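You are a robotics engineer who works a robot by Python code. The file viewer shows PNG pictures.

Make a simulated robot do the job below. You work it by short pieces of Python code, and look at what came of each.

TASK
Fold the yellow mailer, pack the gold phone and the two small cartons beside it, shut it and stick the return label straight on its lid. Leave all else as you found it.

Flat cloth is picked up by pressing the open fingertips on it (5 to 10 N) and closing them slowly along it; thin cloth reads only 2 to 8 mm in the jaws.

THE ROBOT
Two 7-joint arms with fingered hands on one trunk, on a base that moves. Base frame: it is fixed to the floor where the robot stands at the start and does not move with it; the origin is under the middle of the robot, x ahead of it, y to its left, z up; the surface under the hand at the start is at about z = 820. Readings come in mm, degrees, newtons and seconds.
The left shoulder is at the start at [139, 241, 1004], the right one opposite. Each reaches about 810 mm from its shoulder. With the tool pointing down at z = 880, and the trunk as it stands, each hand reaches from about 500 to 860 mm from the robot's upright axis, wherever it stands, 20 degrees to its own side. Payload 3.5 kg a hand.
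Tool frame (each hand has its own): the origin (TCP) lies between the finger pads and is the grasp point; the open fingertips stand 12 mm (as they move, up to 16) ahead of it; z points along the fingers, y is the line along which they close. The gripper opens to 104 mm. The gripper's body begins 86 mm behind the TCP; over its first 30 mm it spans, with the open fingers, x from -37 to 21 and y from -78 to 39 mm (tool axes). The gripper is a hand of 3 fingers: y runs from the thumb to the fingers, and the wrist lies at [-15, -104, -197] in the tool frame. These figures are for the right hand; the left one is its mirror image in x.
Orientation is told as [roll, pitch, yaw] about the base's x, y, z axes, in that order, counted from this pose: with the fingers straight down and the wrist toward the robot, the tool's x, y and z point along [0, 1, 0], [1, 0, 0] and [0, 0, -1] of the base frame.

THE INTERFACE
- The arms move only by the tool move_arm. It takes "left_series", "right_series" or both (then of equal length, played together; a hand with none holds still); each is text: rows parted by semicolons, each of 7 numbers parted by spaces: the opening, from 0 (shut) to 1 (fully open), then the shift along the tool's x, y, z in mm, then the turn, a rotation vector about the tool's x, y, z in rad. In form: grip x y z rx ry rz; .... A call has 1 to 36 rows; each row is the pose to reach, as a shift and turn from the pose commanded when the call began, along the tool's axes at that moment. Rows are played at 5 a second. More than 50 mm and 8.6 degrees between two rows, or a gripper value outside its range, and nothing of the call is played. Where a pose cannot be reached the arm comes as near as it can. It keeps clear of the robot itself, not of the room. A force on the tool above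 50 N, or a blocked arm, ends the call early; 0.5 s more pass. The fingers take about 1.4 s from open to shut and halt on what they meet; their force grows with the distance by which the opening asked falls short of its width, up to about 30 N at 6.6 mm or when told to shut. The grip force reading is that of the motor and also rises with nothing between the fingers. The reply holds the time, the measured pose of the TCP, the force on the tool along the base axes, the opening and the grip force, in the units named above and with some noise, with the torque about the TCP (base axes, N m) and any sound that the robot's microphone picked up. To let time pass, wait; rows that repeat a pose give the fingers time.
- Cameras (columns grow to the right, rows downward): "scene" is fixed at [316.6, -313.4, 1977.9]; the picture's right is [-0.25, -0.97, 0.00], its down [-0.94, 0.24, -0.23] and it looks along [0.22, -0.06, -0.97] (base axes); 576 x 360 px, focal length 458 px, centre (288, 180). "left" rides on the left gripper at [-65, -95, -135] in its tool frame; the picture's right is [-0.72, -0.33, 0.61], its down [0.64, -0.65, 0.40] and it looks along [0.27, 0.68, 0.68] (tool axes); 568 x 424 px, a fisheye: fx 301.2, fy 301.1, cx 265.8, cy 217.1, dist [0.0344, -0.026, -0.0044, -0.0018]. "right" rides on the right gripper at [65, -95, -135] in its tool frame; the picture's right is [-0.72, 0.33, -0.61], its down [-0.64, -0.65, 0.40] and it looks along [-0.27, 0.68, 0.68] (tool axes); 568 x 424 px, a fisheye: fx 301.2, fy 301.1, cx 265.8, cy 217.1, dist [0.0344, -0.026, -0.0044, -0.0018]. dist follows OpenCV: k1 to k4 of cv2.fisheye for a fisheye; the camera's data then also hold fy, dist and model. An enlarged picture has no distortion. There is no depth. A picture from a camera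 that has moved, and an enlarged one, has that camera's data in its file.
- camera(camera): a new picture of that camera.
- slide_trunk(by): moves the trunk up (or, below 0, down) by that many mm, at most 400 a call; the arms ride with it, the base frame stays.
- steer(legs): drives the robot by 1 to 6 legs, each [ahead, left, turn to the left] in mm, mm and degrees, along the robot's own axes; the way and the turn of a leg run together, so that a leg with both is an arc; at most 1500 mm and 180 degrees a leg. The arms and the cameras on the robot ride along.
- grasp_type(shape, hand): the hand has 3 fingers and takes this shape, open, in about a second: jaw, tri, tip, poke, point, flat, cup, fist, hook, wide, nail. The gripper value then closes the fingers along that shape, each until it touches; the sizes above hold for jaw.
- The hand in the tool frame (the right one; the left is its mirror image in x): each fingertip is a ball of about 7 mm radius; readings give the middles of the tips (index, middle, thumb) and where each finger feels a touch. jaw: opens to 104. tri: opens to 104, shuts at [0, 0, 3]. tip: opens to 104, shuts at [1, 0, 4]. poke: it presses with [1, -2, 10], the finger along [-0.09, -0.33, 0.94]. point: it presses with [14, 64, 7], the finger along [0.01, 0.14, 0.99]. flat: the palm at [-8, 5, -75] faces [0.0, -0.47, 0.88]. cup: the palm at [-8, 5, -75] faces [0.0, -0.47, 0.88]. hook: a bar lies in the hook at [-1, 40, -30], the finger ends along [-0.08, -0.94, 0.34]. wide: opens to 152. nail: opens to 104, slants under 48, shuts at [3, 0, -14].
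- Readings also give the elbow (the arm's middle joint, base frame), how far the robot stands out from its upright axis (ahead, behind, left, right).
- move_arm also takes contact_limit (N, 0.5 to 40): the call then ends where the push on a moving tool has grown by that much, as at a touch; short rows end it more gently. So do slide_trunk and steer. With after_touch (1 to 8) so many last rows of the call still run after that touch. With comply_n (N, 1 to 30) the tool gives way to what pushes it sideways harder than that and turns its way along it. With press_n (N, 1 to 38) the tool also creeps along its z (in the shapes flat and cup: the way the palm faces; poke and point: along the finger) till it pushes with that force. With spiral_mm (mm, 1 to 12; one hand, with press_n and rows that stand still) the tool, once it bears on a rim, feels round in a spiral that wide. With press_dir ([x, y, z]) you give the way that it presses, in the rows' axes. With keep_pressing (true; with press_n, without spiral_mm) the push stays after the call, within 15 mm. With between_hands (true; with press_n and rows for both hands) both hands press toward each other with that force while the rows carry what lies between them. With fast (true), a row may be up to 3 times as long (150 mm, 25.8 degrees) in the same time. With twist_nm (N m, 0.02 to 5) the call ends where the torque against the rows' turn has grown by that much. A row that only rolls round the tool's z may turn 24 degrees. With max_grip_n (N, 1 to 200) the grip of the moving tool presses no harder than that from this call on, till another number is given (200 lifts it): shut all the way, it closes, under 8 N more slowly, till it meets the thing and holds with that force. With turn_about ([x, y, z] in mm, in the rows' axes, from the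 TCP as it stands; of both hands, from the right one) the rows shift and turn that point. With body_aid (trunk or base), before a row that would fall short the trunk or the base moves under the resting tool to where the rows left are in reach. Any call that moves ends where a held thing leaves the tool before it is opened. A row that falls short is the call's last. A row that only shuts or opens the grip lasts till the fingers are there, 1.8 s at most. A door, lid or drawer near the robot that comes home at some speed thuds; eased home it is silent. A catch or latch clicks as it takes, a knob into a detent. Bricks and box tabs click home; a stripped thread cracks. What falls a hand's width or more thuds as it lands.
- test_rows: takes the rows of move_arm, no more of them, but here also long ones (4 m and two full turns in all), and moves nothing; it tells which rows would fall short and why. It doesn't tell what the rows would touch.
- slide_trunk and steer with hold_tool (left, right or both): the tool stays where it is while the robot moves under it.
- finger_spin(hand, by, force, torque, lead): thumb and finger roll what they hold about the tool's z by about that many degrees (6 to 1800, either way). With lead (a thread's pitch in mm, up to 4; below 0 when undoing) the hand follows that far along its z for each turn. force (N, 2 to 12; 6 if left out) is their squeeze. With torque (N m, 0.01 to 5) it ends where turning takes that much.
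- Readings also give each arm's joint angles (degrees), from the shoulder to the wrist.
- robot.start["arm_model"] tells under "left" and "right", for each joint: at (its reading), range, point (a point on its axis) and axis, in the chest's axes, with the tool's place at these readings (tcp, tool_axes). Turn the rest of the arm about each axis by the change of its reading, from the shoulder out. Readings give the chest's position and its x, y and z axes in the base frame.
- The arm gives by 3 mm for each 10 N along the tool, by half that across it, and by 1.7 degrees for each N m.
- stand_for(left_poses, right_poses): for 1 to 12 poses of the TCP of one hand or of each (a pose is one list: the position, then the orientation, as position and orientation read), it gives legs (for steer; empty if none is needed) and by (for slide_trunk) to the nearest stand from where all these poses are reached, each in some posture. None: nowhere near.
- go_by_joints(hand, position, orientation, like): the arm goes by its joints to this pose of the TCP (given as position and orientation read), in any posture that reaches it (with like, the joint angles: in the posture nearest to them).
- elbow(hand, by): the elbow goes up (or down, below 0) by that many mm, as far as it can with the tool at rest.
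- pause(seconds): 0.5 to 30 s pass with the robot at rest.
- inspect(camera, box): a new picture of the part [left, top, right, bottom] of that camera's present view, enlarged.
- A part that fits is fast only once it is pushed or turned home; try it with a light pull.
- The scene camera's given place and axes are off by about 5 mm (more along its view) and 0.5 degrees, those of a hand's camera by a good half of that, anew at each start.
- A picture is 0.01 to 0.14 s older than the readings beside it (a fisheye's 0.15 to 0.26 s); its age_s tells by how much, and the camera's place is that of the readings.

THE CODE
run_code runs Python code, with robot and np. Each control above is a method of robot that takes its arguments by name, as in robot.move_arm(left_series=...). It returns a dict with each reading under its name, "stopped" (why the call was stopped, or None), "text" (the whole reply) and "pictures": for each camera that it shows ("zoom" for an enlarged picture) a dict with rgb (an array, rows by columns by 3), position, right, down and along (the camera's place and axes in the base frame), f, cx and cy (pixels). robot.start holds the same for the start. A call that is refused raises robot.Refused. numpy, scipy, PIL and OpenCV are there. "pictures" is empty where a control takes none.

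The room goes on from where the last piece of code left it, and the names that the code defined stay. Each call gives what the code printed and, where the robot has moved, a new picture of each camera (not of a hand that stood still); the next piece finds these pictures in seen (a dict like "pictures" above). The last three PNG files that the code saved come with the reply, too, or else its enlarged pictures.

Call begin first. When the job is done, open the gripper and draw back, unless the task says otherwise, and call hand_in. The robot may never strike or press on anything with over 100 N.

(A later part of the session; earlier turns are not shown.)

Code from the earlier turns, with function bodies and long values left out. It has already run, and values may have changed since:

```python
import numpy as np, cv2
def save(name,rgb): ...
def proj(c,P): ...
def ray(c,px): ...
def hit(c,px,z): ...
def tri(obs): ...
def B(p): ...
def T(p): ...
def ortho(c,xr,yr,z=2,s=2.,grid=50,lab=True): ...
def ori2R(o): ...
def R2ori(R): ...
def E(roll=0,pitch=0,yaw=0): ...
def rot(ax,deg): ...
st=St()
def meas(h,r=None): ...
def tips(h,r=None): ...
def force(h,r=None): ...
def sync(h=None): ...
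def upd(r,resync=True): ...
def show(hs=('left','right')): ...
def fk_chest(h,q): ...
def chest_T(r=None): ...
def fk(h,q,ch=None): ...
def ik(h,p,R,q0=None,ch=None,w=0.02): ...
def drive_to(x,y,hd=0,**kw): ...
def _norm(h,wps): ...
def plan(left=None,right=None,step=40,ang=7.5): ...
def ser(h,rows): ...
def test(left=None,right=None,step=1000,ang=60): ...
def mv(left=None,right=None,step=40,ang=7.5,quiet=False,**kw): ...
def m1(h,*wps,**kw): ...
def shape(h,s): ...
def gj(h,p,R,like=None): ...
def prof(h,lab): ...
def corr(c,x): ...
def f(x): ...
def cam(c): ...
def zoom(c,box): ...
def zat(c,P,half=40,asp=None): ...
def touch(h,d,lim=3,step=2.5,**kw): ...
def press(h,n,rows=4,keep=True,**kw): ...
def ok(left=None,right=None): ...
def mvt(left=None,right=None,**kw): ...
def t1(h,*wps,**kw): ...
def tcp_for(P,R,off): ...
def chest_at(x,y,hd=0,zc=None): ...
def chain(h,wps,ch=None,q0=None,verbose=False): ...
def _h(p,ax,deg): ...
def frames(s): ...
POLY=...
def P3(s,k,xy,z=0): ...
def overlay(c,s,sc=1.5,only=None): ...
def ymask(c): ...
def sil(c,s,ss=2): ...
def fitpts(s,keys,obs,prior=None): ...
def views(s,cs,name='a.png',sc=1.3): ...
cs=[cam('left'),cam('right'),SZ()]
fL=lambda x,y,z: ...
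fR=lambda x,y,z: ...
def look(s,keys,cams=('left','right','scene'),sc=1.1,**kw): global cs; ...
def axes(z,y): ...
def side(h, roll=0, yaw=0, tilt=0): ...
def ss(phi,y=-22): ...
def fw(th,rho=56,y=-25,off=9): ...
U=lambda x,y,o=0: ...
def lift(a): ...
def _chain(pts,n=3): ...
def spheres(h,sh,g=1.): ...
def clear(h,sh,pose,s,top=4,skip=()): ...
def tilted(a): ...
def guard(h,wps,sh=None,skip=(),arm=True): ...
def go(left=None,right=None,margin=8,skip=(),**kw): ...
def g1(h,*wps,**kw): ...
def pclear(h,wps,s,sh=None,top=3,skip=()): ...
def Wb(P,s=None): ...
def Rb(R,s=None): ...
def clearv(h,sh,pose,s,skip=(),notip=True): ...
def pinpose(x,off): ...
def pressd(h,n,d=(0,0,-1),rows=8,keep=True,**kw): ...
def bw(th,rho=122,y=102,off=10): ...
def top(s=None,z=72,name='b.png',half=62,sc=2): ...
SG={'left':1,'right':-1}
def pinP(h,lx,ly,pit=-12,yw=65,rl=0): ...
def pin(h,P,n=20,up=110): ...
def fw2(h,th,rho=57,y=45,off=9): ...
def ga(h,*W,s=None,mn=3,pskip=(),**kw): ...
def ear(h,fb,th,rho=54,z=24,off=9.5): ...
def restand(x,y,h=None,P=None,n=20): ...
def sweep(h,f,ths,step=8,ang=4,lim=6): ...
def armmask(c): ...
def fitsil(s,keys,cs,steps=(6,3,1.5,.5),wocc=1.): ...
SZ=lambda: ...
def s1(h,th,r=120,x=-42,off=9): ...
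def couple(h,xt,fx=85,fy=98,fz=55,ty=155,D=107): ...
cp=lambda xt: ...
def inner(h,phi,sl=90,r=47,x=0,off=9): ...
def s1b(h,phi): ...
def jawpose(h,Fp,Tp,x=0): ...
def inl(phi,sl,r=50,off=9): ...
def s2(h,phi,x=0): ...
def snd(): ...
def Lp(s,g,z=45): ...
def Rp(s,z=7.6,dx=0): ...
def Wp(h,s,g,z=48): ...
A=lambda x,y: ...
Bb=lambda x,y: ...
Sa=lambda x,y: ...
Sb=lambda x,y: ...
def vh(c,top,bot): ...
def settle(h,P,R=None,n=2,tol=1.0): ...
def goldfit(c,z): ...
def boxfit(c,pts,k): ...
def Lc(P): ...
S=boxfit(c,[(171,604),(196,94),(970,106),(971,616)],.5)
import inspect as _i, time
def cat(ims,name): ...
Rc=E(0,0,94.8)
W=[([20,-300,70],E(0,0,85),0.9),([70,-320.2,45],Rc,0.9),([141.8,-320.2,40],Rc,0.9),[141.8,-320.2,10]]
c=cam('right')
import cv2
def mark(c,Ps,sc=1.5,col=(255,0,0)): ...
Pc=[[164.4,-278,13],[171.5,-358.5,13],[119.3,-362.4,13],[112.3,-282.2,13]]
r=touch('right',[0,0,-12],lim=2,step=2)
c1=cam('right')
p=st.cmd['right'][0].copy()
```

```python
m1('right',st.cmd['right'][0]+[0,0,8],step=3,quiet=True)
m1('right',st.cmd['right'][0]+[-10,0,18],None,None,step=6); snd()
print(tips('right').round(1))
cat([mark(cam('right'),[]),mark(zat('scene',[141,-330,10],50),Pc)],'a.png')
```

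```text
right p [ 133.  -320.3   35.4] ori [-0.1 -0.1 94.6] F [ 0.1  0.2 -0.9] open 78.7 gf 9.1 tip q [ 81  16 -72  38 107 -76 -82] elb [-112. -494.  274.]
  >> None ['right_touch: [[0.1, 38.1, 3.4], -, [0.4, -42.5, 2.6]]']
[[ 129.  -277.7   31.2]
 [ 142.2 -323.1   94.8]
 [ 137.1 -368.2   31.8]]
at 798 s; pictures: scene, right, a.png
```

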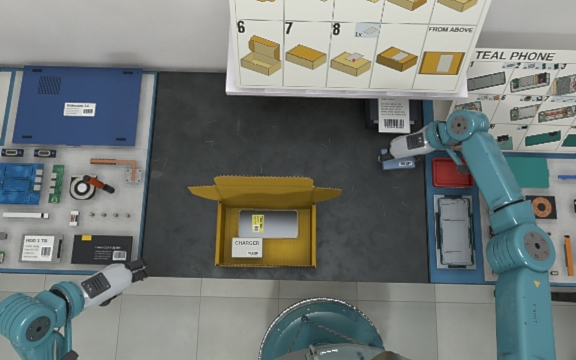

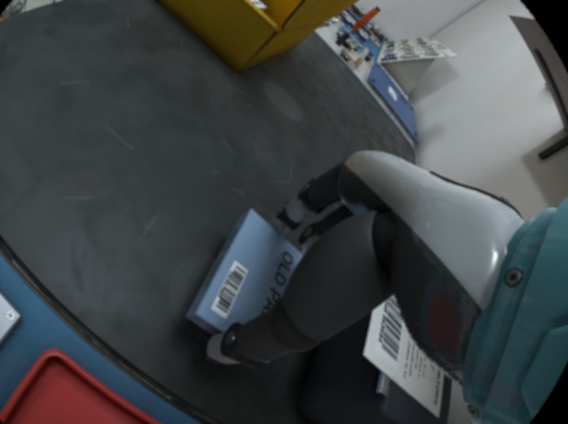

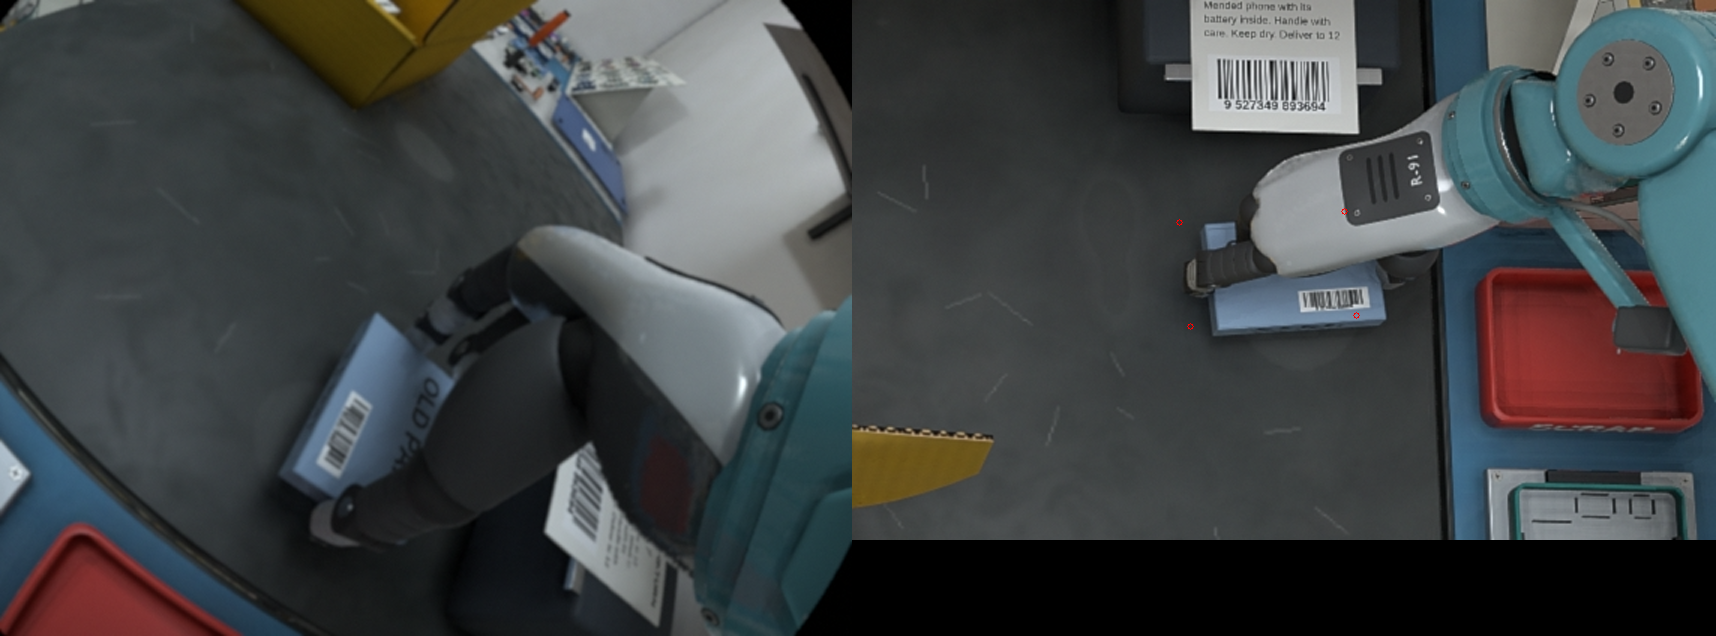

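```python
g1('right',[70,-315,45],([-70,-260,70],E(0,0,90)),[-102,-230,115],step=25,skip=('cartons',),quiet=True)
drive_to(-550,-150,hold_tool='both'); show()
for ly in (-38,-40,-42,-44,-46):
    for g in (0.76,0.8):
        W=[(Wb([-32,ly,115]),Rb(E(0,0,90)),g),Wb([-32,ly,13])]
        print(ly,g,pclear('right',W,S,top=5))
print(ok(right=[(Wb([-32,-43,115]),Rb(E(0,0,90))),Wb([-32,-43,13])]))
```

```text
robot at [-549. -148.    0.] -0.1 None
left p [-189.3  269.4  218.5] ori [  0.   -0.1 -50. ] F [-0.5  0.2  0.7] open 37.0 gf 0.1 jaw q [ -3  67  44 116 102 -96 -30] elb [-475.  378.  255.]
right p [ -99.6 -230.2  113.2] ori [ 0.3  0.1 90. ] F [-0.8 -0.9 -0.2] open 78.7 gf 9.0 tip q [ 83  41 -78 105  98 -62 -32] elb [-239. -568.  291.]
  >> None ['right_touch: [[-0.4, 37.8, 3.9], -, [-0.1, -42.1, 2.2]]']
-38 0.76 [('index/floor', (-1.0, '20/20')), ('thumb/floor', (0.0, '20/20')), ('index/table', (2.0, '20/20')), ('thumb/table', (3.0, '20/20')), ('thumb/IR', (16.0, '16/20'))]
-38 0.8 [('index/floor', (-1.0, '20/20')), ('thumb/floor', (0.0, '20/20')), ('index/table', (2.0, '20/20')), ('thumb/table', (3.0, '20/20')), ('thumb/IR', (14.0, '16/20'))]
-40 0.76 [('index/floor', (-1.0, '20/20')), ('thumb/floor', (0.0, '20/20')), ('index/table', (2.0, '20/20')), ('thumb/table', (3.0, '20/20')), ('thumb/IR', (14.0, '16/20'))]
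-40 0.8 [('index/floor', (-1.0, '20/20')), ('thumb/floor', (0.0, '20/20')), ('index/table', (2.0, '20/20')), ('thumb/table', (3.0, '20/20')), ('thumb/IR', (12.0, '16/20'))]
-42 0.76 [('index/floor', (-1.0, '20/20')), ('thumb/floor', (0.0, '20/20')), ('index/table', (2.0, '20/20')), ('thumb/table', (3.0, '20/20')), ('thumb/IR', (12.0, '16/20'))]
-42 0.8 [('index/floor', (-1.0, '20/20')), ('thumb/floor', (0.0, '20/20')), ('index/table', (2.0, '20/20')), ('thumb/table', (3.0, '20/20')), ('thumb/IR', (10.0, '16/20'))]
-44 0.76 [('index/floor', (-1.0, '20/20')), ('thumb/floor', (0.0, '20/20')), ('index/table', (2.0, '20/20')), ('thumb/table', (3.0, '20/20')), ('thumb/IR', (10.0, '16/20'))]
-44 0.8 [('index/floor', (-1.0, '20/20')), ('thumb/floor', (0.0, '20/20')), ('index/table', (2.0, '20/20')), ('thumb/table', (3.0, '20/20')), ('thumb/IR', (8.0, '16/20'))]
-46 0.76 [('index/floor', (-1.0, '20/20')), ('thumb/floor', (0.0, '20/20')), ('index/table', (2.0, '20/20')), ('thumb/table', (3.0, '20/20')), ('thumb/IR', (8.0, '16/20'))]
-46 0.8 [('index/floor', (-1.0, '20/20')), ('thumb/floor', (0.0, '20/20')), ('index/table', (2.0, '20/20')), ('thumb/table', (3.0, '20/20')), ('thumb/IR', (6.0, '16/20'))]
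True
at 803 s; pictures: scene, right
```

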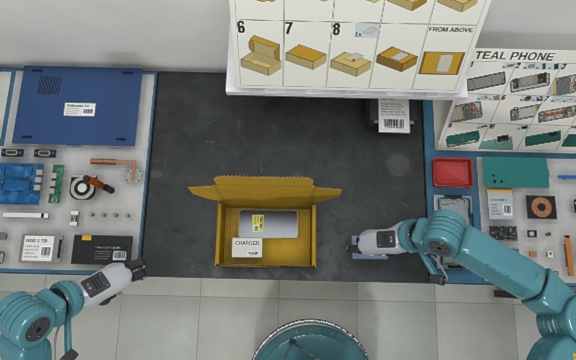

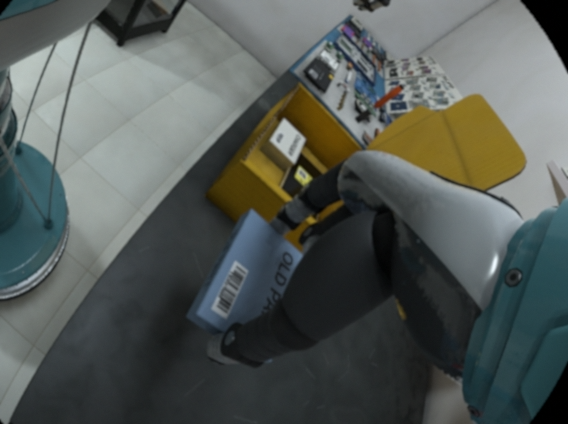

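```python
Rp=Rb(E(0,0,90))
ga('right',(Wb([-33,-45,115]),Rp),step=25,quiet=True)
m1('right',Wb([-33,-45,50]),step=8,contact_limit=2,quiet=True); print(st.last['stopped'])
print(settle('right',Wb([-33,-45,42]),Rp)); show(('right',))
cat([mark(cam('right'),[]),mark(zat('scene',Wb([0,-30,10]),50),[])],'a.png')
```

```text
None
[-0.5  1.2  0.4]
right p [-103.5  -41.9   42.4] ori [ 0.1 -0.3 90.1] F [-0.6  0.3 -0.2] open 78.7 gf 8.2 tip q [ 79   8 -86  83  82 -53 -21] elb [-194. -409.  255.]
  >> None ['right_touch: [[-0.6, 37.3, 3.8], -, [1.4, -41.3, 1.9]]']
at 811 s; pictures: scene, right, a.png
```

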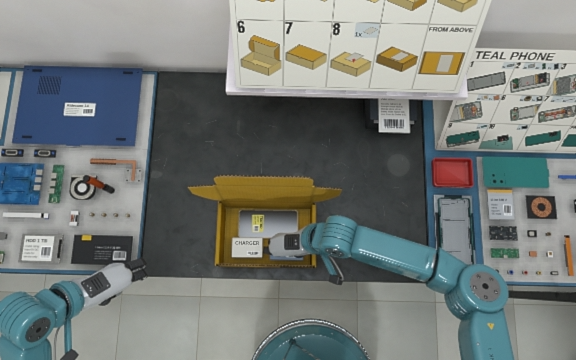

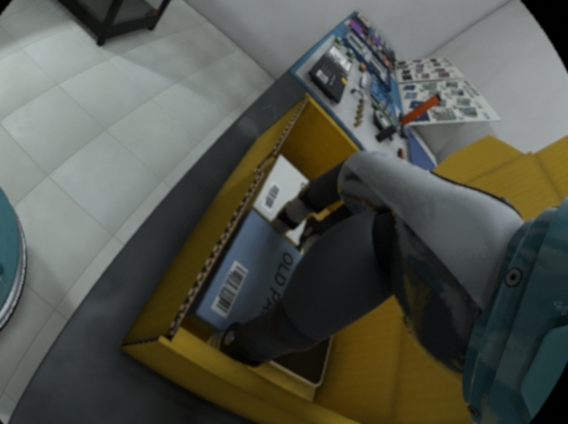

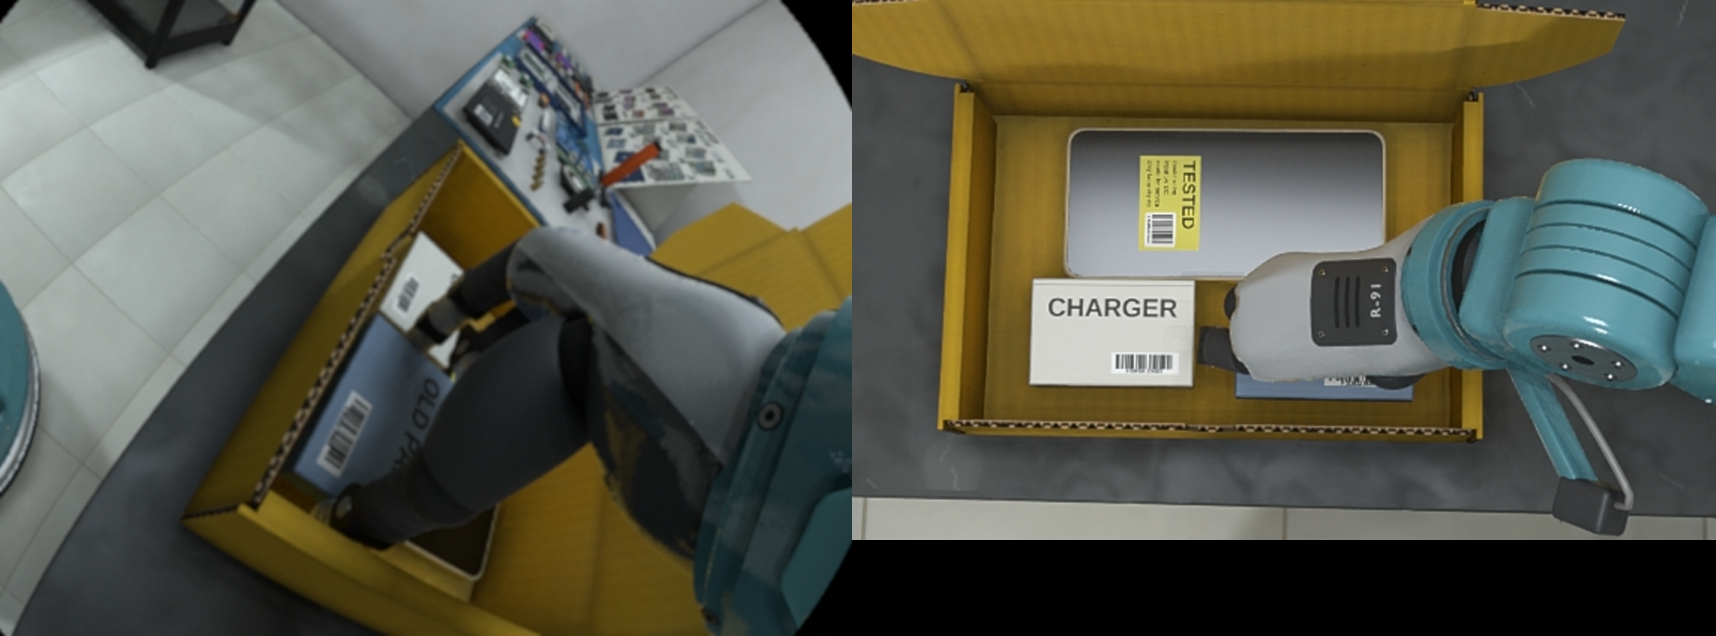

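```python
z=zat('scene',Wb([0,-30,10]),50)
print(Lc(T(hit(z,((1237-852)/1.5,396/1.5),820+45))),Lc(T(hit(z,((1411-852)/1.5,397/1.5),820+45))))
m1('right',st.cmd['right'][0]+[1,-2.5,0],quiet=True)
r=touch('right',[0,0,-34],lim=2,step=2.5); show(('right',)); print(Lc(meas('right')[0]))
cat([mark(cam('right'),[]),mark(zat('scene',Wb([0,-30,10]),50),[])],'a.png')
```

```text
[-57.6615615  -10.31667378  45.        ] [-56.93913711 -87.6648057   45.        ]
right p [-101.4  -44.5   14.2] ori [ 0.  -0.3 90.2] F [ 0.3 -0.8  0.7] open 78.9 gf 8.9 tip q [ 76   8 -87  80  81 -51 -23] elb [-197. -405.  241.]
  >> stopped in row 14 (right hand): the force on the tool changed by as much as was asked; the commanded pose now lies on the row's line, as far along as the tool got ['right_touch: [[-0.3, 38.2, 3.9], -, [-0.2, -43.1, 2.1]]', "stopped in row 14 (right hand): the force on the tool changed by as much as was asked; the commanded pose now lies on the row's line, as far along as the tool got"]
right p [-101.4  -44.5   14.2] ori [ 0.  -0.3 90.2] F [ 0.3 -0.8  0.7] open 78.9 gf 8.9 tip q [ 76   8 -87  80  81 -51 -23] elb [-197. -405.  241.]
  >> stopped in row 14 (right hand): the force on the tool changed by as much as was asked; the commanded pose now lies on the row's line, as far along as the tool got ['right_touch: [[-0.3, 38.2, 3.9], -, [-0.2, -43.1, 2.1]]', "stopped in row 14 (right hand): the force on the tool changed by as much as was asked; the commanded pose now lies on the row's line, as far along as the tool got"]
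[-31.47218139 -46.38890843  14.2       ]
at 815 s; pictures: scene, right, a.png
```

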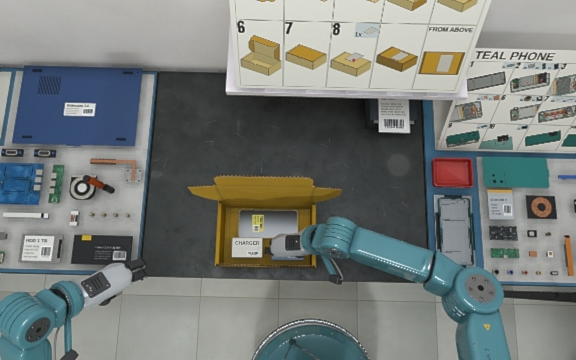

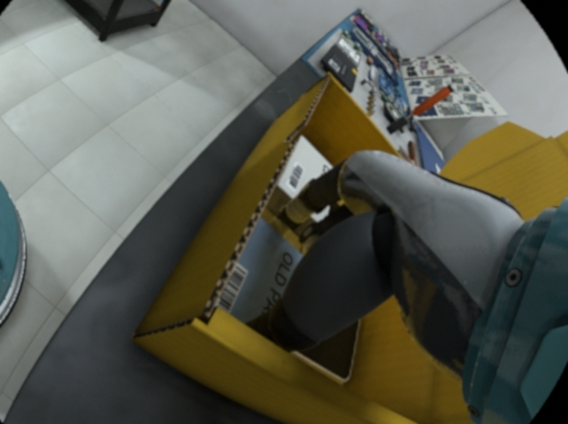

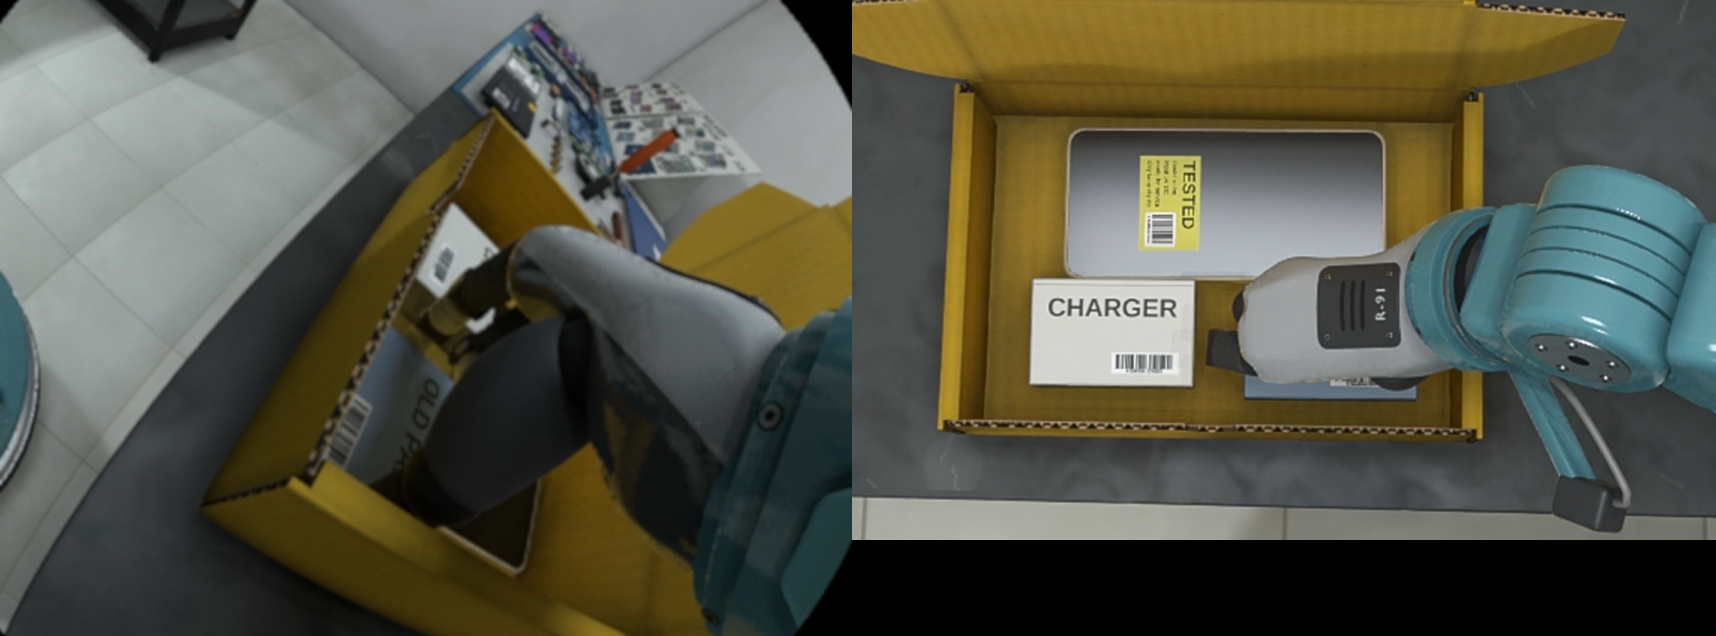

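```python
p=st.cmd['right'][0]+[0,2,0.5]
m1('right',p,quiet=True)
m1('right',(p,Rp,0.82),None,None,None); print(tips('right').round(1))
m1('right',p+[0,0,20],step=3,contact_limit=3,quiet=True); print(st.last['stopped'])
m1('right',p+[0,0,110],step=10)
g1('right',([-110,-240,150],E(0,0,70),1.0),quiet=True)
z=zat('scene',Wb([0,0,10]),50)
cat([mark(z,[])],'a.png')
```

```text
right p [-101.4  -43.5   14.5] ori [-0.2  0.1 90. ] F [-0.2 -0.6  1. ] open 86.0 gf 0.1 tip q [ 76   8 -87  80  81 -52 -23] elb [-198. -402.  240.]
[[-100.3    6.1   10.6]
 [ -92.9  -47.1   67.6]
 [-101.8  -93.3   11.4]]
None
right p [-101.9  -44.   126. ] ori [-0.2  0.1 90. ] F [-0.8  0.4  0.7] open 86.3 gf 0.2 tip q [ 86   9 -81  87  87 -61 -16] elb [-181. -410.  299.]
at 823 s; pictures: scene, right, a.png
```

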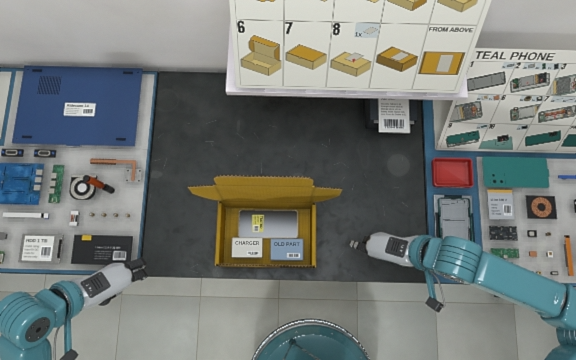

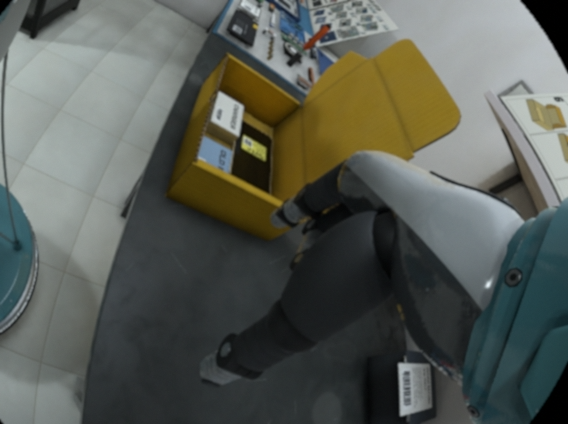

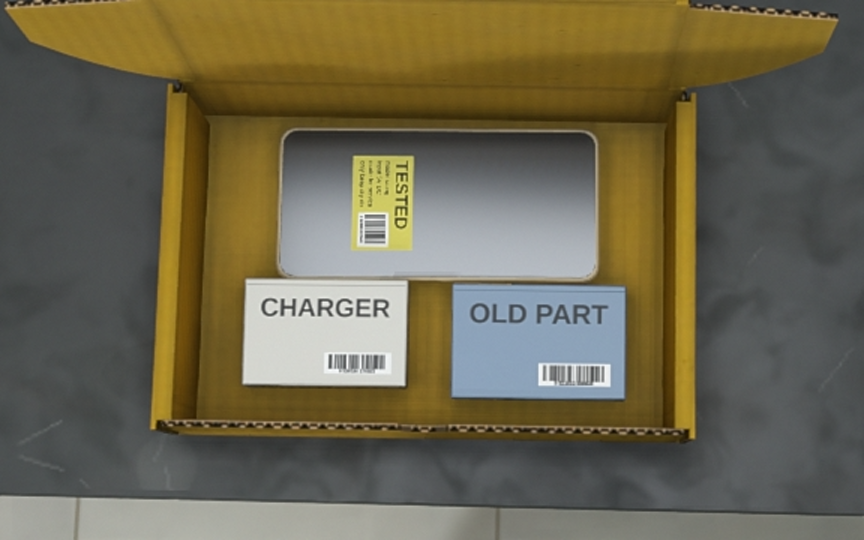

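```python
z1=zoom('scene',[225,10,345,85]); z2=zoom('scene',[345,10,465,85])
cat([mark(z1,[]),mark(z2,[])],'a.png')
F=frames(S); print(type(F), list(F)[:20] if hasattr(F,'keys') else '')
for k in ('lid','tk','WL','WR'):
    print(k,[Lc(P3(S,k,p)).round(0).tolist() for p in POLY[k]])
```

```text
<class 'dict'> ['floor', 'F', 'Bk', 'lid', 'tk', 'FL', 'BL', 'SL', 'TL', 'IL', 'WL', 'FR', 'BR', 'SR', 'TR', 'IR', 'WR']
lid [[71.0, -105.0, 73.0], [79.0, -105.0, 217.0], [79.0, 105.0, 217.0], [71.0, 105.0, 73.0]]
tk [[79.0, -101.0, 217.0], [81.0, -101.0, 265.0], [82.0, -96.0, 278.0], [83.0, -82.0, 284.0], [83.0, 82.0, 284.0], [82.0, 96.0, 278.0], [81.0, 101.0, 265.0], [79.0, 101.0, 217.0]]
WL [[71.0, 105.0, 75.0], [73.0, 117.0, 77.0], [76.0, 135.0, 87.0], [80.0, 153.0, 108.0], [83.0, 167.0, 136.0], [86.0, 167.0, 189.0], [79.0, 105.0, 212.0]]
WR [[71.0, -105.0, 75.0], [73.0, -117.0, 77.0], [76.0, -135.0, 87.0], [80.0, -154.0, 108.0], [83.0, -167.0, 136.0], [86.0, -167.0, 189.0], [79.0, -105.0, 212.0]]
at 825 s; pictures: a.png
```

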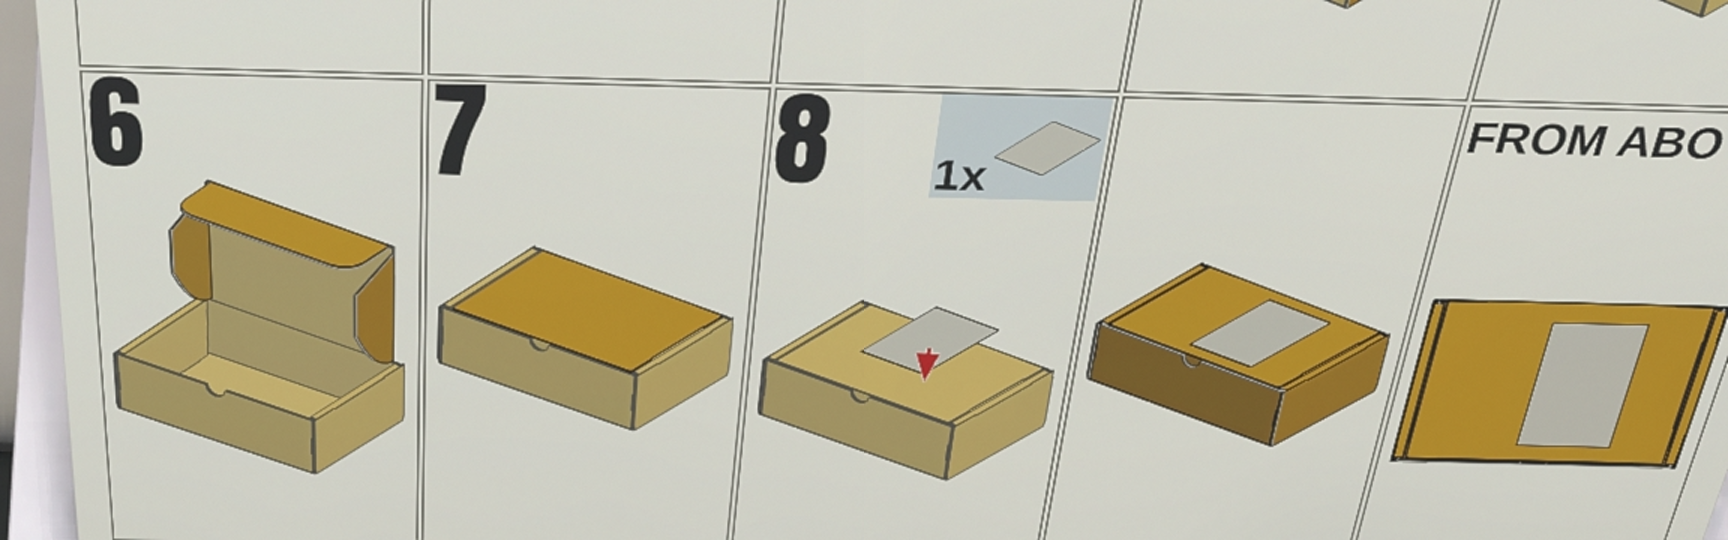

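```python
drive_to(-600,0,hold_tool='both'); show()
S['tk']=0.0
S2=dict(S); S2['Bk']=90.; S2['lid']=-3.2
S2=look(S2,['lid','tk','WL','WR'],sc=1.2)
```

```text
robot at [-601.    3.    0.] -0.3 None
left p [-188.6  269.8  218.8] ori [  0.1  -0.2 -50. ] F [-1.1 -1.2  0. ] open 37.0 gf 0.0 jaw q [ -8 107  21 127 112 -46 -11] elb [-471.  528.  443.]
right p [-108.8 -238.8  151.1] ori [-0.3  0.  70.1] F [-0.3 -0.1  0.6] open 94.5 gf 0.0 tip q [ 83  62 -71 103 104 -65 -34] elb [-363. -493.  320.]
{'x': -70.1, 'y': 2.0, 'yaw': 0.2, 'F': 90.0, 'Bk': 90.0, 'FL': 90.0, 'FR': 90.0, 'BL': 90.0, 'BR': 90.0, 'SL': 90.0, 'SR': 90.0, 'IL': 180.0, 'IR': 180.0, 'lid': -3.2, 'WL': -5.9, 'WR': -8.0, 'tk': 0.8}
at 831 s; pictures: scene
```

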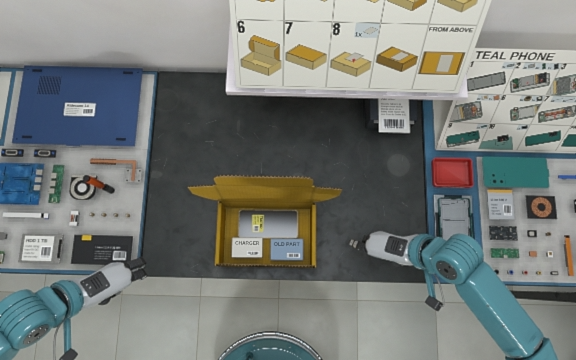

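```python
import os
print(os.path.getmtime('a.png'))
views(S2,cs,'b.png',1.2)
print(os.path.exists('b.png'))
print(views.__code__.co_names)
```

```text
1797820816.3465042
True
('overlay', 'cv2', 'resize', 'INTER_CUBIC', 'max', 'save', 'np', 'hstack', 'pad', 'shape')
at 831 s; pictures: none, as the robot has not moved
```

```python
views(S2,cs,'b.png',1.1)
S=dict(S2)
for k in ('lid','tk'):
    print(k,[Lc(P3(S,k,p)).round(1).tolist() for p in POLY[k]])
print(F['lid'])
```

```text
lid [[74.5, -105.0, 73.0], [82.5, -105.0, 216.8], [82.5, 105.0, 216.8], [74.5, 105.0, 73.0]]
tk [[82.5, -101.0, 216.8], [84.5, -101.0, 264.7], [85.1, -96.0, 277.7], [85.3, -82.0, 283.7], [85.3, 82.0, 283.7], [85.1, 96.0, 277.7], [84.5, 101.0, 264.7], [82.5, 101.0, 216.8]]
[[ 5.58211649e-02 -3.49065142e-03 -9.98434681e-01 -7.49234203e+00]
 [ 1.94853415e-04  9.99993908e-01 -3.48520867e-03  2.21854284e+00]
 [ 9.98440764e-01  0.00000000e+00  5.58215050e-02 -7.28703398e+01]
 [ 0.00000000e+00  0.00000000e+00  0.00000000e+00  1.00000000e+00]]
at 831 s; pictures: b.png
```

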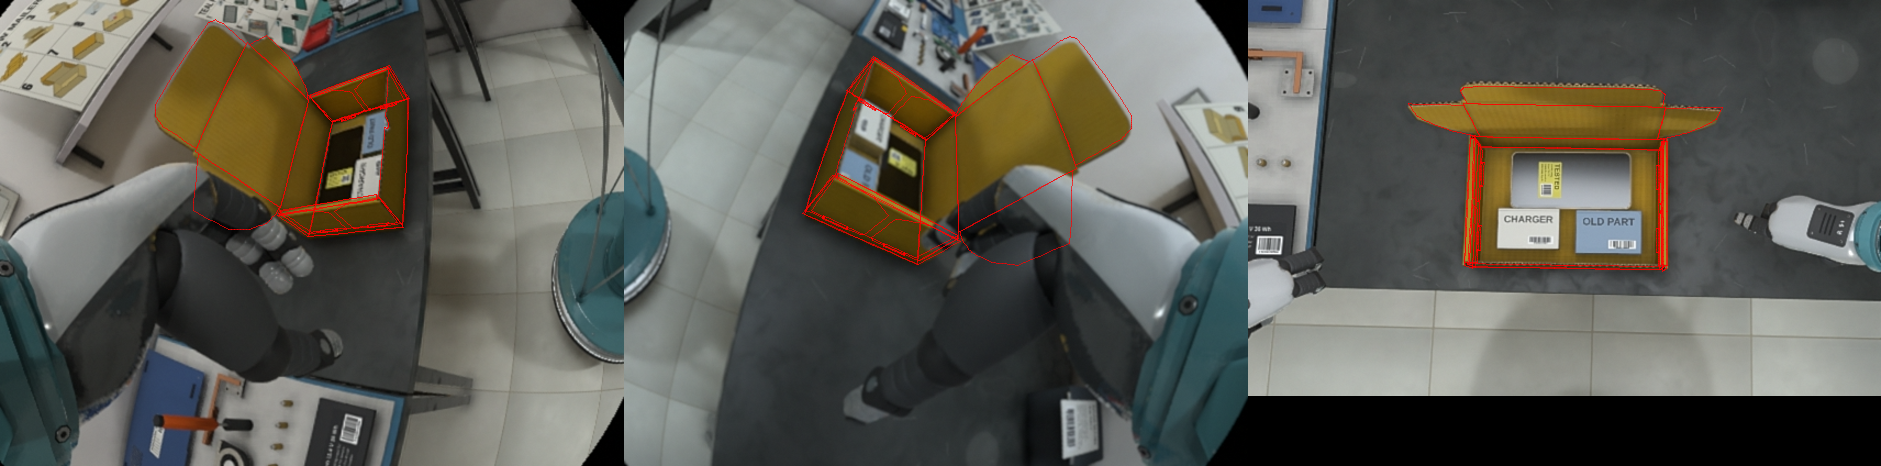

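```python
def dd(a): a=np.radians(a); return np.array([-np.sin(a),0,np.cos(a)])
HG=np.array([74.5,0,73.])
def TK(t,a,g,phi=-3.2,r=45,y=0,yaw=0):
    P=HG+144*dd(phi)+r*dd(phi+t)+[0,y,0]
    R=Rb(E(0,-(phi+t+a),0)@rot('y',yaw))
    return (Wb(P)-3.5*R[:,2],R,g)
Wt=[TK(0,5,0.35,r=100),TK(0,5,0.35)]+[TK(t,a,0) for t,a in ((0,20),(20,20),(40,10),(60,0),(80,-10),(100,-15))]
print(ok(right=[([-110,-150,300],E(0,0,30))]+Wt))
for (t,a) in ((0,20),(40,10),(80,-10),(100,-15)):
    s=dict(S,tk=t); print(t,clear('right','jaw',TK(t,a,0.03),s,6))
print(ok(left=[(Wp('left',S,0.35,z=130)),Wp('left',S,0.35)]))
print(clear('left','jaw',Wp('left',S,0.35),S,6))
def WG(h,th,psi,g,phi=-3.2,tilt=45,u=100,w=45,dr=0,dy=0,s=None):
    # thumb-outer pinch on wing. th wing angle, psi hand angle about crease
    sg=SG[h]; L=dd(phi); N=dd(phi+90); Y=np.array([0,sg,0.])
    def wd(a): a=np.radians(a); return np.cos(a)*Y+np.sin(a)*N
    P=HG+(u+dr)*L+(105+dy)*Y+w*wd(th)
    y=wd(psi+90)
    z=-np.cos(np.radians(tilt))*wd(psi)-np.sin(np.radians(tilt))*L
    R=Rb(axes(z,y),s)
    return (Wb(P,s)-3.5*R[:,2],R,g)
for tilt in (30,45,55):
  print('tilt',tilt)
  for h in ('left','right'):
    for th,psi,phi,g in ((-7,10,-3.2,0.35),(-7,15,-3.2,0.03),(30,45,-3.2,0.03),(60,60,-3.2,.03),(97,90,-3.2,.03),(97,90,45,.03),(92,90,45,.3)):
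        s=dict(S,tk=65,lid=phi,WL=th,WR=th); w=WG(h,th,psi,g,phi,tilt)
        print(h,th,phi,clear(h,'jaw',w,s,7))
```

```text
True
0 index/tk:-1 middle/tk:-1 thumb/tk:-0 thumb/lid:35 middle/lid:40 index/lid:40
40 index/tk:-1 middle/tk:-0 thumb/tk:0 thumb/lid:36 middle/lid:39 index/lid:39
80 index/tk:-1 middle/tk:-1 thumb/tk:0 middle/lid:35 index/lid:35 palm/tk:61
100 index/tk:-1 middle/tk:-1 thumb/tk:-0 middle/lid:34 index/lid:34 thumb/lid:36
left hand would fall short: row 2 (row 2: joint 1, 2 at its end (1 is at the shoulder); short by 59.0 mm and 0.0 degrees; another posture of the arm reaches the last pose; with body_aid the robot looks for a place from which the rows are in reach)
False
index/IL:12 middle/IL:13 thumb/SL:14 index/FL:15 middle/BL:16 index/TL:17
tilt 30
left -7 -3.2 thumb/WL:13 middle/WL:13 index/WL:16 middle/lid:31 index/lid:39 middle/tk:46 thumb/lid:50
left -7 -3.2 middle/WL:-3 thumb/WL:-1 index/WL:-0 middle/lid:29 index/lid:38 thumb/lid:42 middle/tk:45
left 30 -3.2 middle/WL:-2 thumb/WL:-0 index/WL:-0 middle/lid:29 index/lid:38 thumb/lid:41 middle/tk:44
left 60 -3.2 index/WL:-0 middle/WL:-0 thumb/WL:0 middle/lid:31 thumb/lid:38 middle/tk:39 index/lid:39
left 97 -3.2 index/WL:-1 middle/WL:0 thumb/WL:0 middle/lid:30 middle/tk:32 thumb/lid:36 index/lid:38
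left 97 45 index/WL:-1 middle/WL:0 thumb/WL:0 thumb/SL:7 thumb/TL:8 index/F:9 thumb/F:10
left 92 45 index/F:9 thumb/SL:11 thumb/TL:13 index/WL:13 middle/WL:14 thumb/WL:14 thumb/F:15
right -7 -3.2 wrist/shelf:11 thumb/WR:13 middle/WR:13 index/WR:16 middle/lid:31 index/lid:39 middle/tk:46
right -7 -3.2 middle/WR:-3 thumb/WR:-1 index/WR:-0 wrist/shelf:24 middle/lid:29 index/lid:38 thumb/lid:42
right 30 -3.2 middle/WR:-2 thumb/WR:-0 index/WR:-0 middle/lid:29 index/lid:38 thumb/lid:41 middle/tk:44
right 60 -3.2 index/WR:-0 middle/WR:-0 thumb/WR:0 middle/lid:31 thumb/lid:38 middle/tk:39 index/lid:39
right 97 -3.2 index/WR:-1 middle/WR:0 thumb/WR:0 middle/lid:30 middle/tk:32 thumb/lid:36 index/lid:38
right 97 45 index/WR:-1 middle/WR:0 thumb/WR:0 thumb/SR:7 thumb/TR:8 index/F:9 thumb/F:10
right 92 45 index/F:9 thumb/SR:11 thumb/TR:13 index/WR:13 middle/WR:14 thumb/WR:14 thumb/F:15
tilt 45
left -7 -3.2 middle/WL:13 thumb/WL:13 index/WL:16 middle/lid:29 index/lid:41 middle/tk:46 thumb/lid:50
left -7 -3.2 middle/WL:-4 thumb/WL:-1 index/WL:0 middle/lid:27 index/lid:39 thumb/lid:42 middle/tk:44
left 30 -3.2 middle/WL:-3 thumb/WL:-0 index/WL:0 middle/lid:27 middle/tk:36 index/lid:39 thumb/lid:41
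left 60 -3.2 index/WL:-0 middle/WL:-0 thumb/WL:0 middle/tk:28 middle/lid:29 thumb/lid:38 index/lid:41
left 97 -3.2 index/WL:-1 thumb/WL:0 middle/WL:0 middle/tk:17 palm/tk:26 middle/lid:28 thumb/lid:36
left 97 45 index/WL:-1 thumb/WL:0 middle/WL:0 middle/tk:17 thumb/TL:21 thumb/SL:21 index/F:23
left 92 45 index/WL:13 middle/WL:14 thumb/WL:14 middle/tk:18 index/F:22 thumb/SL:24 thumb/TL:24
right -7 -3.2 wrist/shelf:-8 middle/WR:13 thumb/WR:13 index/WR:16 middle/lid:29 index/lid:41 middle/tk:46
right -7 -3.2 middle/WR:-4 thumb/WR:-1 index/WR:0 wrist/shelf:6 middle/lid:27 index/lid:39 thumb/lid:42
right 30 -3.2 middle/WR:-3 thumb/WR:-0 index/WR:0 middle/lid:27 middle/tk:36 index/lid:39 thumb/lid:41
right 60 -3.2 index/WR:-0 middle/WR:-0 thumb/WR:0 middle/tk:28 middle/lid:29 thumb/lid:38 index/lid:41
right 97 -3.2 index/WR:-1 thumb/WR:0 middle/WR:0 middle/tk:17 palm/tk:26 middle/lid:28 thumb/lid:36
right 97 45 index/WR:-1 thumb/WR:0 middle/WR:0 middle/tk:17 thumb/TR:21 thumb/SR:21 index/F:23
right 92 45 index/WR:13 middle/WR:14 thumb/WR:14 middle/tk:18 index/F:22 thumb/SR:24 thumb/TR:24
tilt 55
left -7 -3.2 middle/WL:12 thumb/WL:14 index/WL:16 middle/lid:28 index/lid:41 middle/tk:46 thumb/lid:50
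left -7 -3.2 middle/WL:-5 thumb/WL:-0 index/WL:1 middle/lid:26 index/lid:40 thumb/lid:42 middle/tk:43
left 30 -3.2 middle/WL:-3 thumb/WL:-0 index/WL:0 middle/lid:26 middle/tk:30 index/lid:40 thumb/lid:40
left 60 -3.2 index/WL:-0 middle/WL:-0 thumb/WL:0 middle/tk:20 middle/lid:28 palm/tk:33 thumb/lid:37
left 97 -3.2 index/WL:-1 thumb/WL:0 middle/WL:1 middle/tk:6 palm/tk:14 index/tk:26 middle/lid:26
left 97 45 index/WL:-1 thumb/WL:0 middle/WL:1 middle/tk:6 palm/tk:14 index/tk:26 middle/lid:26
left 92 45 middle/tk:6 index/WL:13 middle/WL:14 thumb/WL:14 palm/tk:15 index/tk:26 middle/lid:27
right -7 -3.2 wrist/shelf:-13 middle/WR:12 thumb/WR:14 index/WR:16 middle/lid:28 index/lid:41 middle/tk:46
right -7 -3.2 middle/WR:-5 wrist/shelf:-3 thumb/WR:-0 index/WR:1 middle/lid:26 index/lid:40 thumb/lid:42
right 30 -3.2 middle/WR:-3 thumb/WR:-0 index/WR:0 middle/lid:26 middle/tk:30 index/lid:40 thumb/lid:40
right 60 -3.2 index/WR:-0 middle/WR:-0 thumb/WR:0 middle/tk:20 middle/lid:28 palm/tk:33 thumb/lid:37
right 97 -3.2 index/WR:-1 thumb/WR:0 middle/WR:1 middle/tk:6 palm/tk:14 index/tk:26 middle/lid:26
right 97 45 index/WR:-1 thumb/WR:0 middle/WR:1 middle/tk:6 palm/tk:14 index/tk:26 middle/lid:26
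right 92 45 middle/tk:6 index/WR:13 middle/WR:14 thumb/WR:14 palm/tk:15 index/tk:26 middle/lid:27
at 833 s; pictures: scene
```

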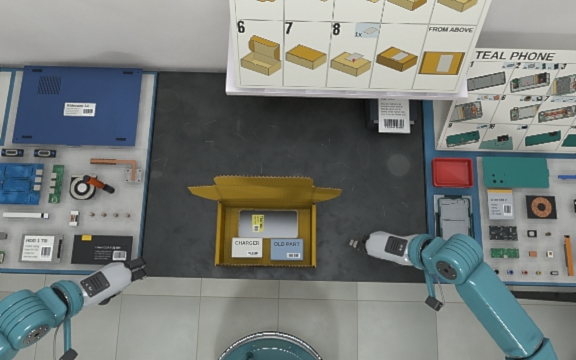

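```python
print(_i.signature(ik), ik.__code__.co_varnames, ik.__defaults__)
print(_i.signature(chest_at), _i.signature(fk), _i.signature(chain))
am=robot.start['arm_model']
print([j['range'] for j in am['left']['joints']] if 'joints' in am['left'] else am['left'])
print([j['range'] for j in am['right']['joints']] if 'joints' in am['right'] else '')
w=WG('left',-7,15,0.3,tilt=35)
print(ik('left',w[0],w[1]))
```

```text
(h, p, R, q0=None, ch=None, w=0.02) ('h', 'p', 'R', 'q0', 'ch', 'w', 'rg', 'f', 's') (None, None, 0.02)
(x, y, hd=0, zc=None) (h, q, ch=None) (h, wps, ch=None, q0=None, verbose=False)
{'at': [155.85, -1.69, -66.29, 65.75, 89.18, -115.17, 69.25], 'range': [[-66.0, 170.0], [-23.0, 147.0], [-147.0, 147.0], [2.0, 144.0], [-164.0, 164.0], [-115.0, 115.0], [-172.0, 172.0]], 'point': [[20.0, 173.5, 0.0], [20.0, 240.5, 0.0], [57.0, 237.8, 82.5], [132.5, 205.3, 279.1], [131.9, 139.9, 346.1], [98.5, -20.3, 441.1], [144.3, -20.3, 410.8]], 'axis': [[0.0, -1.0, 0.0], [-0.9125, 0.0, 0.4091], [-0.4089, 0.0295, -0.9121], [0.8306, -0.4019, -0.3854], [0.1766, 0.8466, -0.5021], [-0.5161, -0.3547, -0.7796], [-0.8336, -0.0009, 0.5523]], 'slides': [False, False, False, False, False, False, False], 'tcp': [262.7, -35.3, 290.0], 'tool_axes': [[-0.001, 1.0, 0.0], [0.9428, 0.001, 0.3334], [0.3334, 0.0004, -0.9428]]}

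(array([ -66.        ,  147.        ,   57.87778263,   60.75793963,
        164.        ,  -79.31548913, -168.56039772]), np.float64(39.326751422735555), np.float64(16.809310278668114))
at 833 s; pictures: none, as the robot has not moved
```

```python
rng=np.random.default_rng(0)
RG={h:np.array(am[h]['range']) for h in ('left','right')}
print(RG['right'].T)
print(fk('left',np.array(st.last['left_joint angles'])))
ch0=chest_at(-600,0); print(ch0)
def msol(h,p,R,ch=None,n=40):
    out=[]
    for i in range(n):
        q0=rng.uniform(RG[h][:,0]+10,RG[h][:,1]-10)
        q,e,a=ik(h,p,R,q0=q0,ch=ch)
        if e<2 and a<1: out.append(q)
    return out
t0=time.time()
for h in ('left','right'):
    w=WG(h,-7,15,0.3,tilt=35)
    so=msol(h,w[0],w[1],n=25)
    for q in so: print(h,q.round(0),np.minimum(q-RG[h][:,0],RG[h][:,1]-q).min().round(0))
print(time.time()-t0)
```

```text
[[ -66.  -23. -147.    2. -164. -115. -172.]
 [ 170.  147.  147.  144.  164.  115.  172.]]
(array([-188.09693294,  271.71313166,  218.20362795]), array([[ 7.66585784e-01,  6.42171758e-01,  1.84189626e-03],
       [ 6.42152943e-01, -7.66519176e-01, -1.43788446e-03],
       [ 4.51681126e-04,  2.28004564e-03, -1.00004635e+00]]), array([[-523.10658346,  175.73604893,  354.76665   ],
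       [-522.77064167,  242.73366333,  354.75995   ],
       [-514.82032201,  329.07119459,  380.54828257],
       [-467.73647481,  527.44075135,  442.52135677],
       [-382.94967336,  487.89006952,  438.93530864],
       [-243.9410944 ,  361.74300305,  415.16160673],
       [-222.58923744,  336.33198864,  371.41047336]]))
(array([-542.94,    0.  ,  357.8 ]), array([[ 0.98835528,  0.        ,  0.15216385],
       [ 0.        ,  1.        ,  0.        ],
       [-0.15216385,  0.        ,  0.98835528]]))
5.268604516983032
at 833 s; pictures: none, as the robot has not moved
```

```python
t0=time.time()
h='left'
for bx in (-520,-450):
  for zc in (358,480):
    ch=chest_at(bx,0,0,zc)
    for tilt in (35,55):
      for psi in (15,35):
        w=WG(h,-7,psi,0.3,tilt=tilt)
        so=msol(h,w[0],w[1],ch=ch,n=12)
        so.sort(key=lambda q:-np.minimum(q-RG[h][:,0],RG[h][:,1]-q).min())
        print(bx,zc,tilt,psi,len(so),[q.round(0).tolist() for q in so[:2]])
print(time.time()-t0)
```

```text
-520 358 35 15 8 [[102.0, 36.0, -110.0, 58.0, -15.0, 92.0, 9.0], [90.0, 37.0, -84.0, 58.0, -33.0, 96.0, 19.0]]
-520 358 35 35 8 [[90.0, 51.0, -87.0, 82.0, -32.0, 68.0, 33.0], [76.0, 49.0, -64.0, 82.0, -46.0, 75.0, 41.0]]
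-520 358 55 15 6 [[107.0, 28.0, -114.0, 54.0, -24.0, 96.0, 25.0], [101.0, 30.0, -98.0, 54.0, -35.0, 99.0, 30.0]]
-520 358 55 35 10 [[95.0, 42.0, -86.0, 74.0, -44.0, 81.0, 53.0], [91.0, 42.0, -80.0, 74.0, -48.0, 83.0, 55.0]]
-520 480 35 15 0 []
-520 480 35 35 10 [[65.0, 38.0, -70.0, 60.0, -46.0, 76.0, 21.0], [53.0, 31.0, -42.0, 60.0, -68.0, 86.0, 28.0]]
-520 480 55 15 0 []
-520 480 55 35 9 [[90.0, 30.0, -114.0, 53.0, -24.0, 74.0, 27.0], [90.0, 29.0, -115.0, 53.0, -23.0, 74.0, 27.0]]
-450 358 35 15 9 [[104.0, 50.0, -109.0, 85.0, -19.0, 80.0, 15.0], [92.0, 51.0, -91.0, 85.0, -29.0, 83.0, 22.0]]
-450 358 35 35 10 [[69.0, 60.0, -61.0, 103.0, -46.0, 67.0, 46.0], [97.0, 63.0, -98.0, 103.0, -29.0, 58.0, 32.0]]
-450 358 55 15 9 [[112.0, 42.0, -114.0, 83.0, -26.0, 83.0, 32.0], [100.0, 44.0, -95.0, 83.0, -37.0, 88.0, 41.0]]
-450 358 55 35 7 [[110.0, 52.0, -107.0, 97.0, -34.0, 67.0, 52.0], [76.0, 50.0, -60.0, 97.0, -57.0, 83.0, 69.0]]
-450 480 35 15 5 [[81.0, 39.0, -104.0, 62.0, -24.0, 83.0, 2.0], [66.0, 39.0, -75.0, 62.0, -45.0, 90.0, 12.0]]
-450 480 35 35 6 [[70.0, 53.0, -88.0, 85.0, -34.0, 60.0, 19.0], [62.0, 52.0, -76.0, 85.0, -42.0, 63.0, 24.0]]
-450 480 55 15 9 [[73.0, 35.0, -79.0, 64.0, -55.0, 93.0, 31.0], [68.0, 33.0, -68.0, 64.0, 118.0, -97.0, -147.0]]
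-450 480 55 35 5 [[70.0, 45.0, -78.0, 82.0, -55.0, 73.0, 49.0], [54.0, 39.0, -51.0, 82.0, -72.0, 86.0, 55.0]]
20.825255155563354
at 833 s; pictures: none, as the robot has not moved
```

```python
def seqW(h,tilt0=35,tilt1=45,psi0=25):
    L=[]
    for th in np.linspace(-7,97,14):
        f=(th+7)/104; L.append(WG(h,th,psi0+(88-psi0)*f,0,-3.2,tilt0+(tilt1-tilt0)*f))
    for ph in np.linspace(-3.2,42,7)[1:]:
        L.append(WG(h,97,88,0,ph,tilt1))
    return L
def run_chain(h,L,ch,q0):
    q=np.array(q0,float); out=[]
    for w in L:
        q,e,a=ik(h,w[0],w[1],q0=q,ch=ch); out.append((q.copy(),e,a))
    return out
for bx in (-560,-530,-500):
    ch=chest_at(bx,0,0,358)
    for q0 in ([90,40,-84,60,-33,90,25],[85,40,-75,60,135,-90,-150]):
        o=run_chain('left',seqW('left'),ch,q0)
        print(bx,'err',max(x[1] for x in o).round(1),max(x[2] for x in o).round(1))
        for i in (0,6,13,16,19): print('   ',i,o[i][0].round(0),round(o[i][1],1),round(o[i][2],1))
```

```text
-560 err 0.0 0.0
    0 [ 92.  36. -89.  53. -29.  89.  21.] 0.0 0.0
    6 [ 88.  56. -83.  99. -49.  48.  61.] 0.0 0.0
    13 [  61.   43.  -49.  122. -120.   62.  139.] 0.0 0.0
    16 [  17.   21.  -19.  138. -147.   65.  105.] 0.0 0.0
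    19 [ -10.    5.  -10.  133. -130.   37.   48.] 0.0 0.0
-560 err 0.0 0.0
    0 [  79.   32.  -56.   53.  127.  -97. -150.] 0.0 0.0
    6 [  57.   45.  -37.   99.  105.  -70. -106.] 0.0 0.0
    13 [ 60.  43. -48. 122.  59. -63. -41.] 0.0 0.0
    16 [ 38.  48. -48. 138.  22. -48. -38.] 0.0 0.0
    19 [  7.  41. -39. 133. -18. -21. -42.] 0.0 0.0
-530 err 0.6 0.1
    0 [ 91.  43. -87.  67. -31.  83.  24.] 0.0 0.0
    6 [ 87.  61. -82. 107. -51.  46.  65.] 0.0 0.0
    13 [  53.   41.  -40.  129. -124.   70.  140.] 0.0 0.0
    16 [  11.   17.  -16.  144. -149.   69.  102.] 0.0 0.0
    19 [ -17.    5.  -10.  137. -129.   36.   44.] 0.0 0.0
-530 err 0.6 0.1
    0 [  73.   38.  -53.   67.  127.  -93. -144.] 0.0 0.0
    6 [  53.   48.  -34.  107.  104.  -68. -102.] 0.0 0.0
    13 [ 58.  45. -46. 129.  57. -65. -37.] 0.0 0.0
    16 [ 35.  50. -48. 144.  18. -51. -35.] 0.0 0.0
    19 [  1.  42. -38. 137. -25. -22. -39.] 0.0 0.0
-500 err 21.0 3.1
    0 [ 89.  49. -85.  78. -32.  79.  27.] 0.0 0.0
    6 [ 85.  65. -81. 114. -54.  44.  68.] 0.0 0.0
    13 [  46.   38.  -34.  136. -126.   76.  140.] 0.0 0.0
    16 [   3.   -9.   -2.  144. -144.   82.   74.] 21.0 3.0
    19 [ -24.    4.  -10.  141. -126.   36.   38.] 0.0 0.0
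-500 err 21.1 3.1
    0 [  69.   43.  -50.   78.  128.  -90. -140.] 0.0 0.0
    6 [ 48.  51. -31. 114. 104. -67. -99.] 0.0 0.0
    13 [ 55.  46. -45. 136.  55. -67. -33.] 0.0 0.0
    16 [ 27.  50. -42. 144.  21. -46. -42.] 21.1 3.0
    19 [-12.  37. -31. 141. -13. -18. -59.] 0.0 0.0
at 833 s; pictures: none, as the robot has not moved
```

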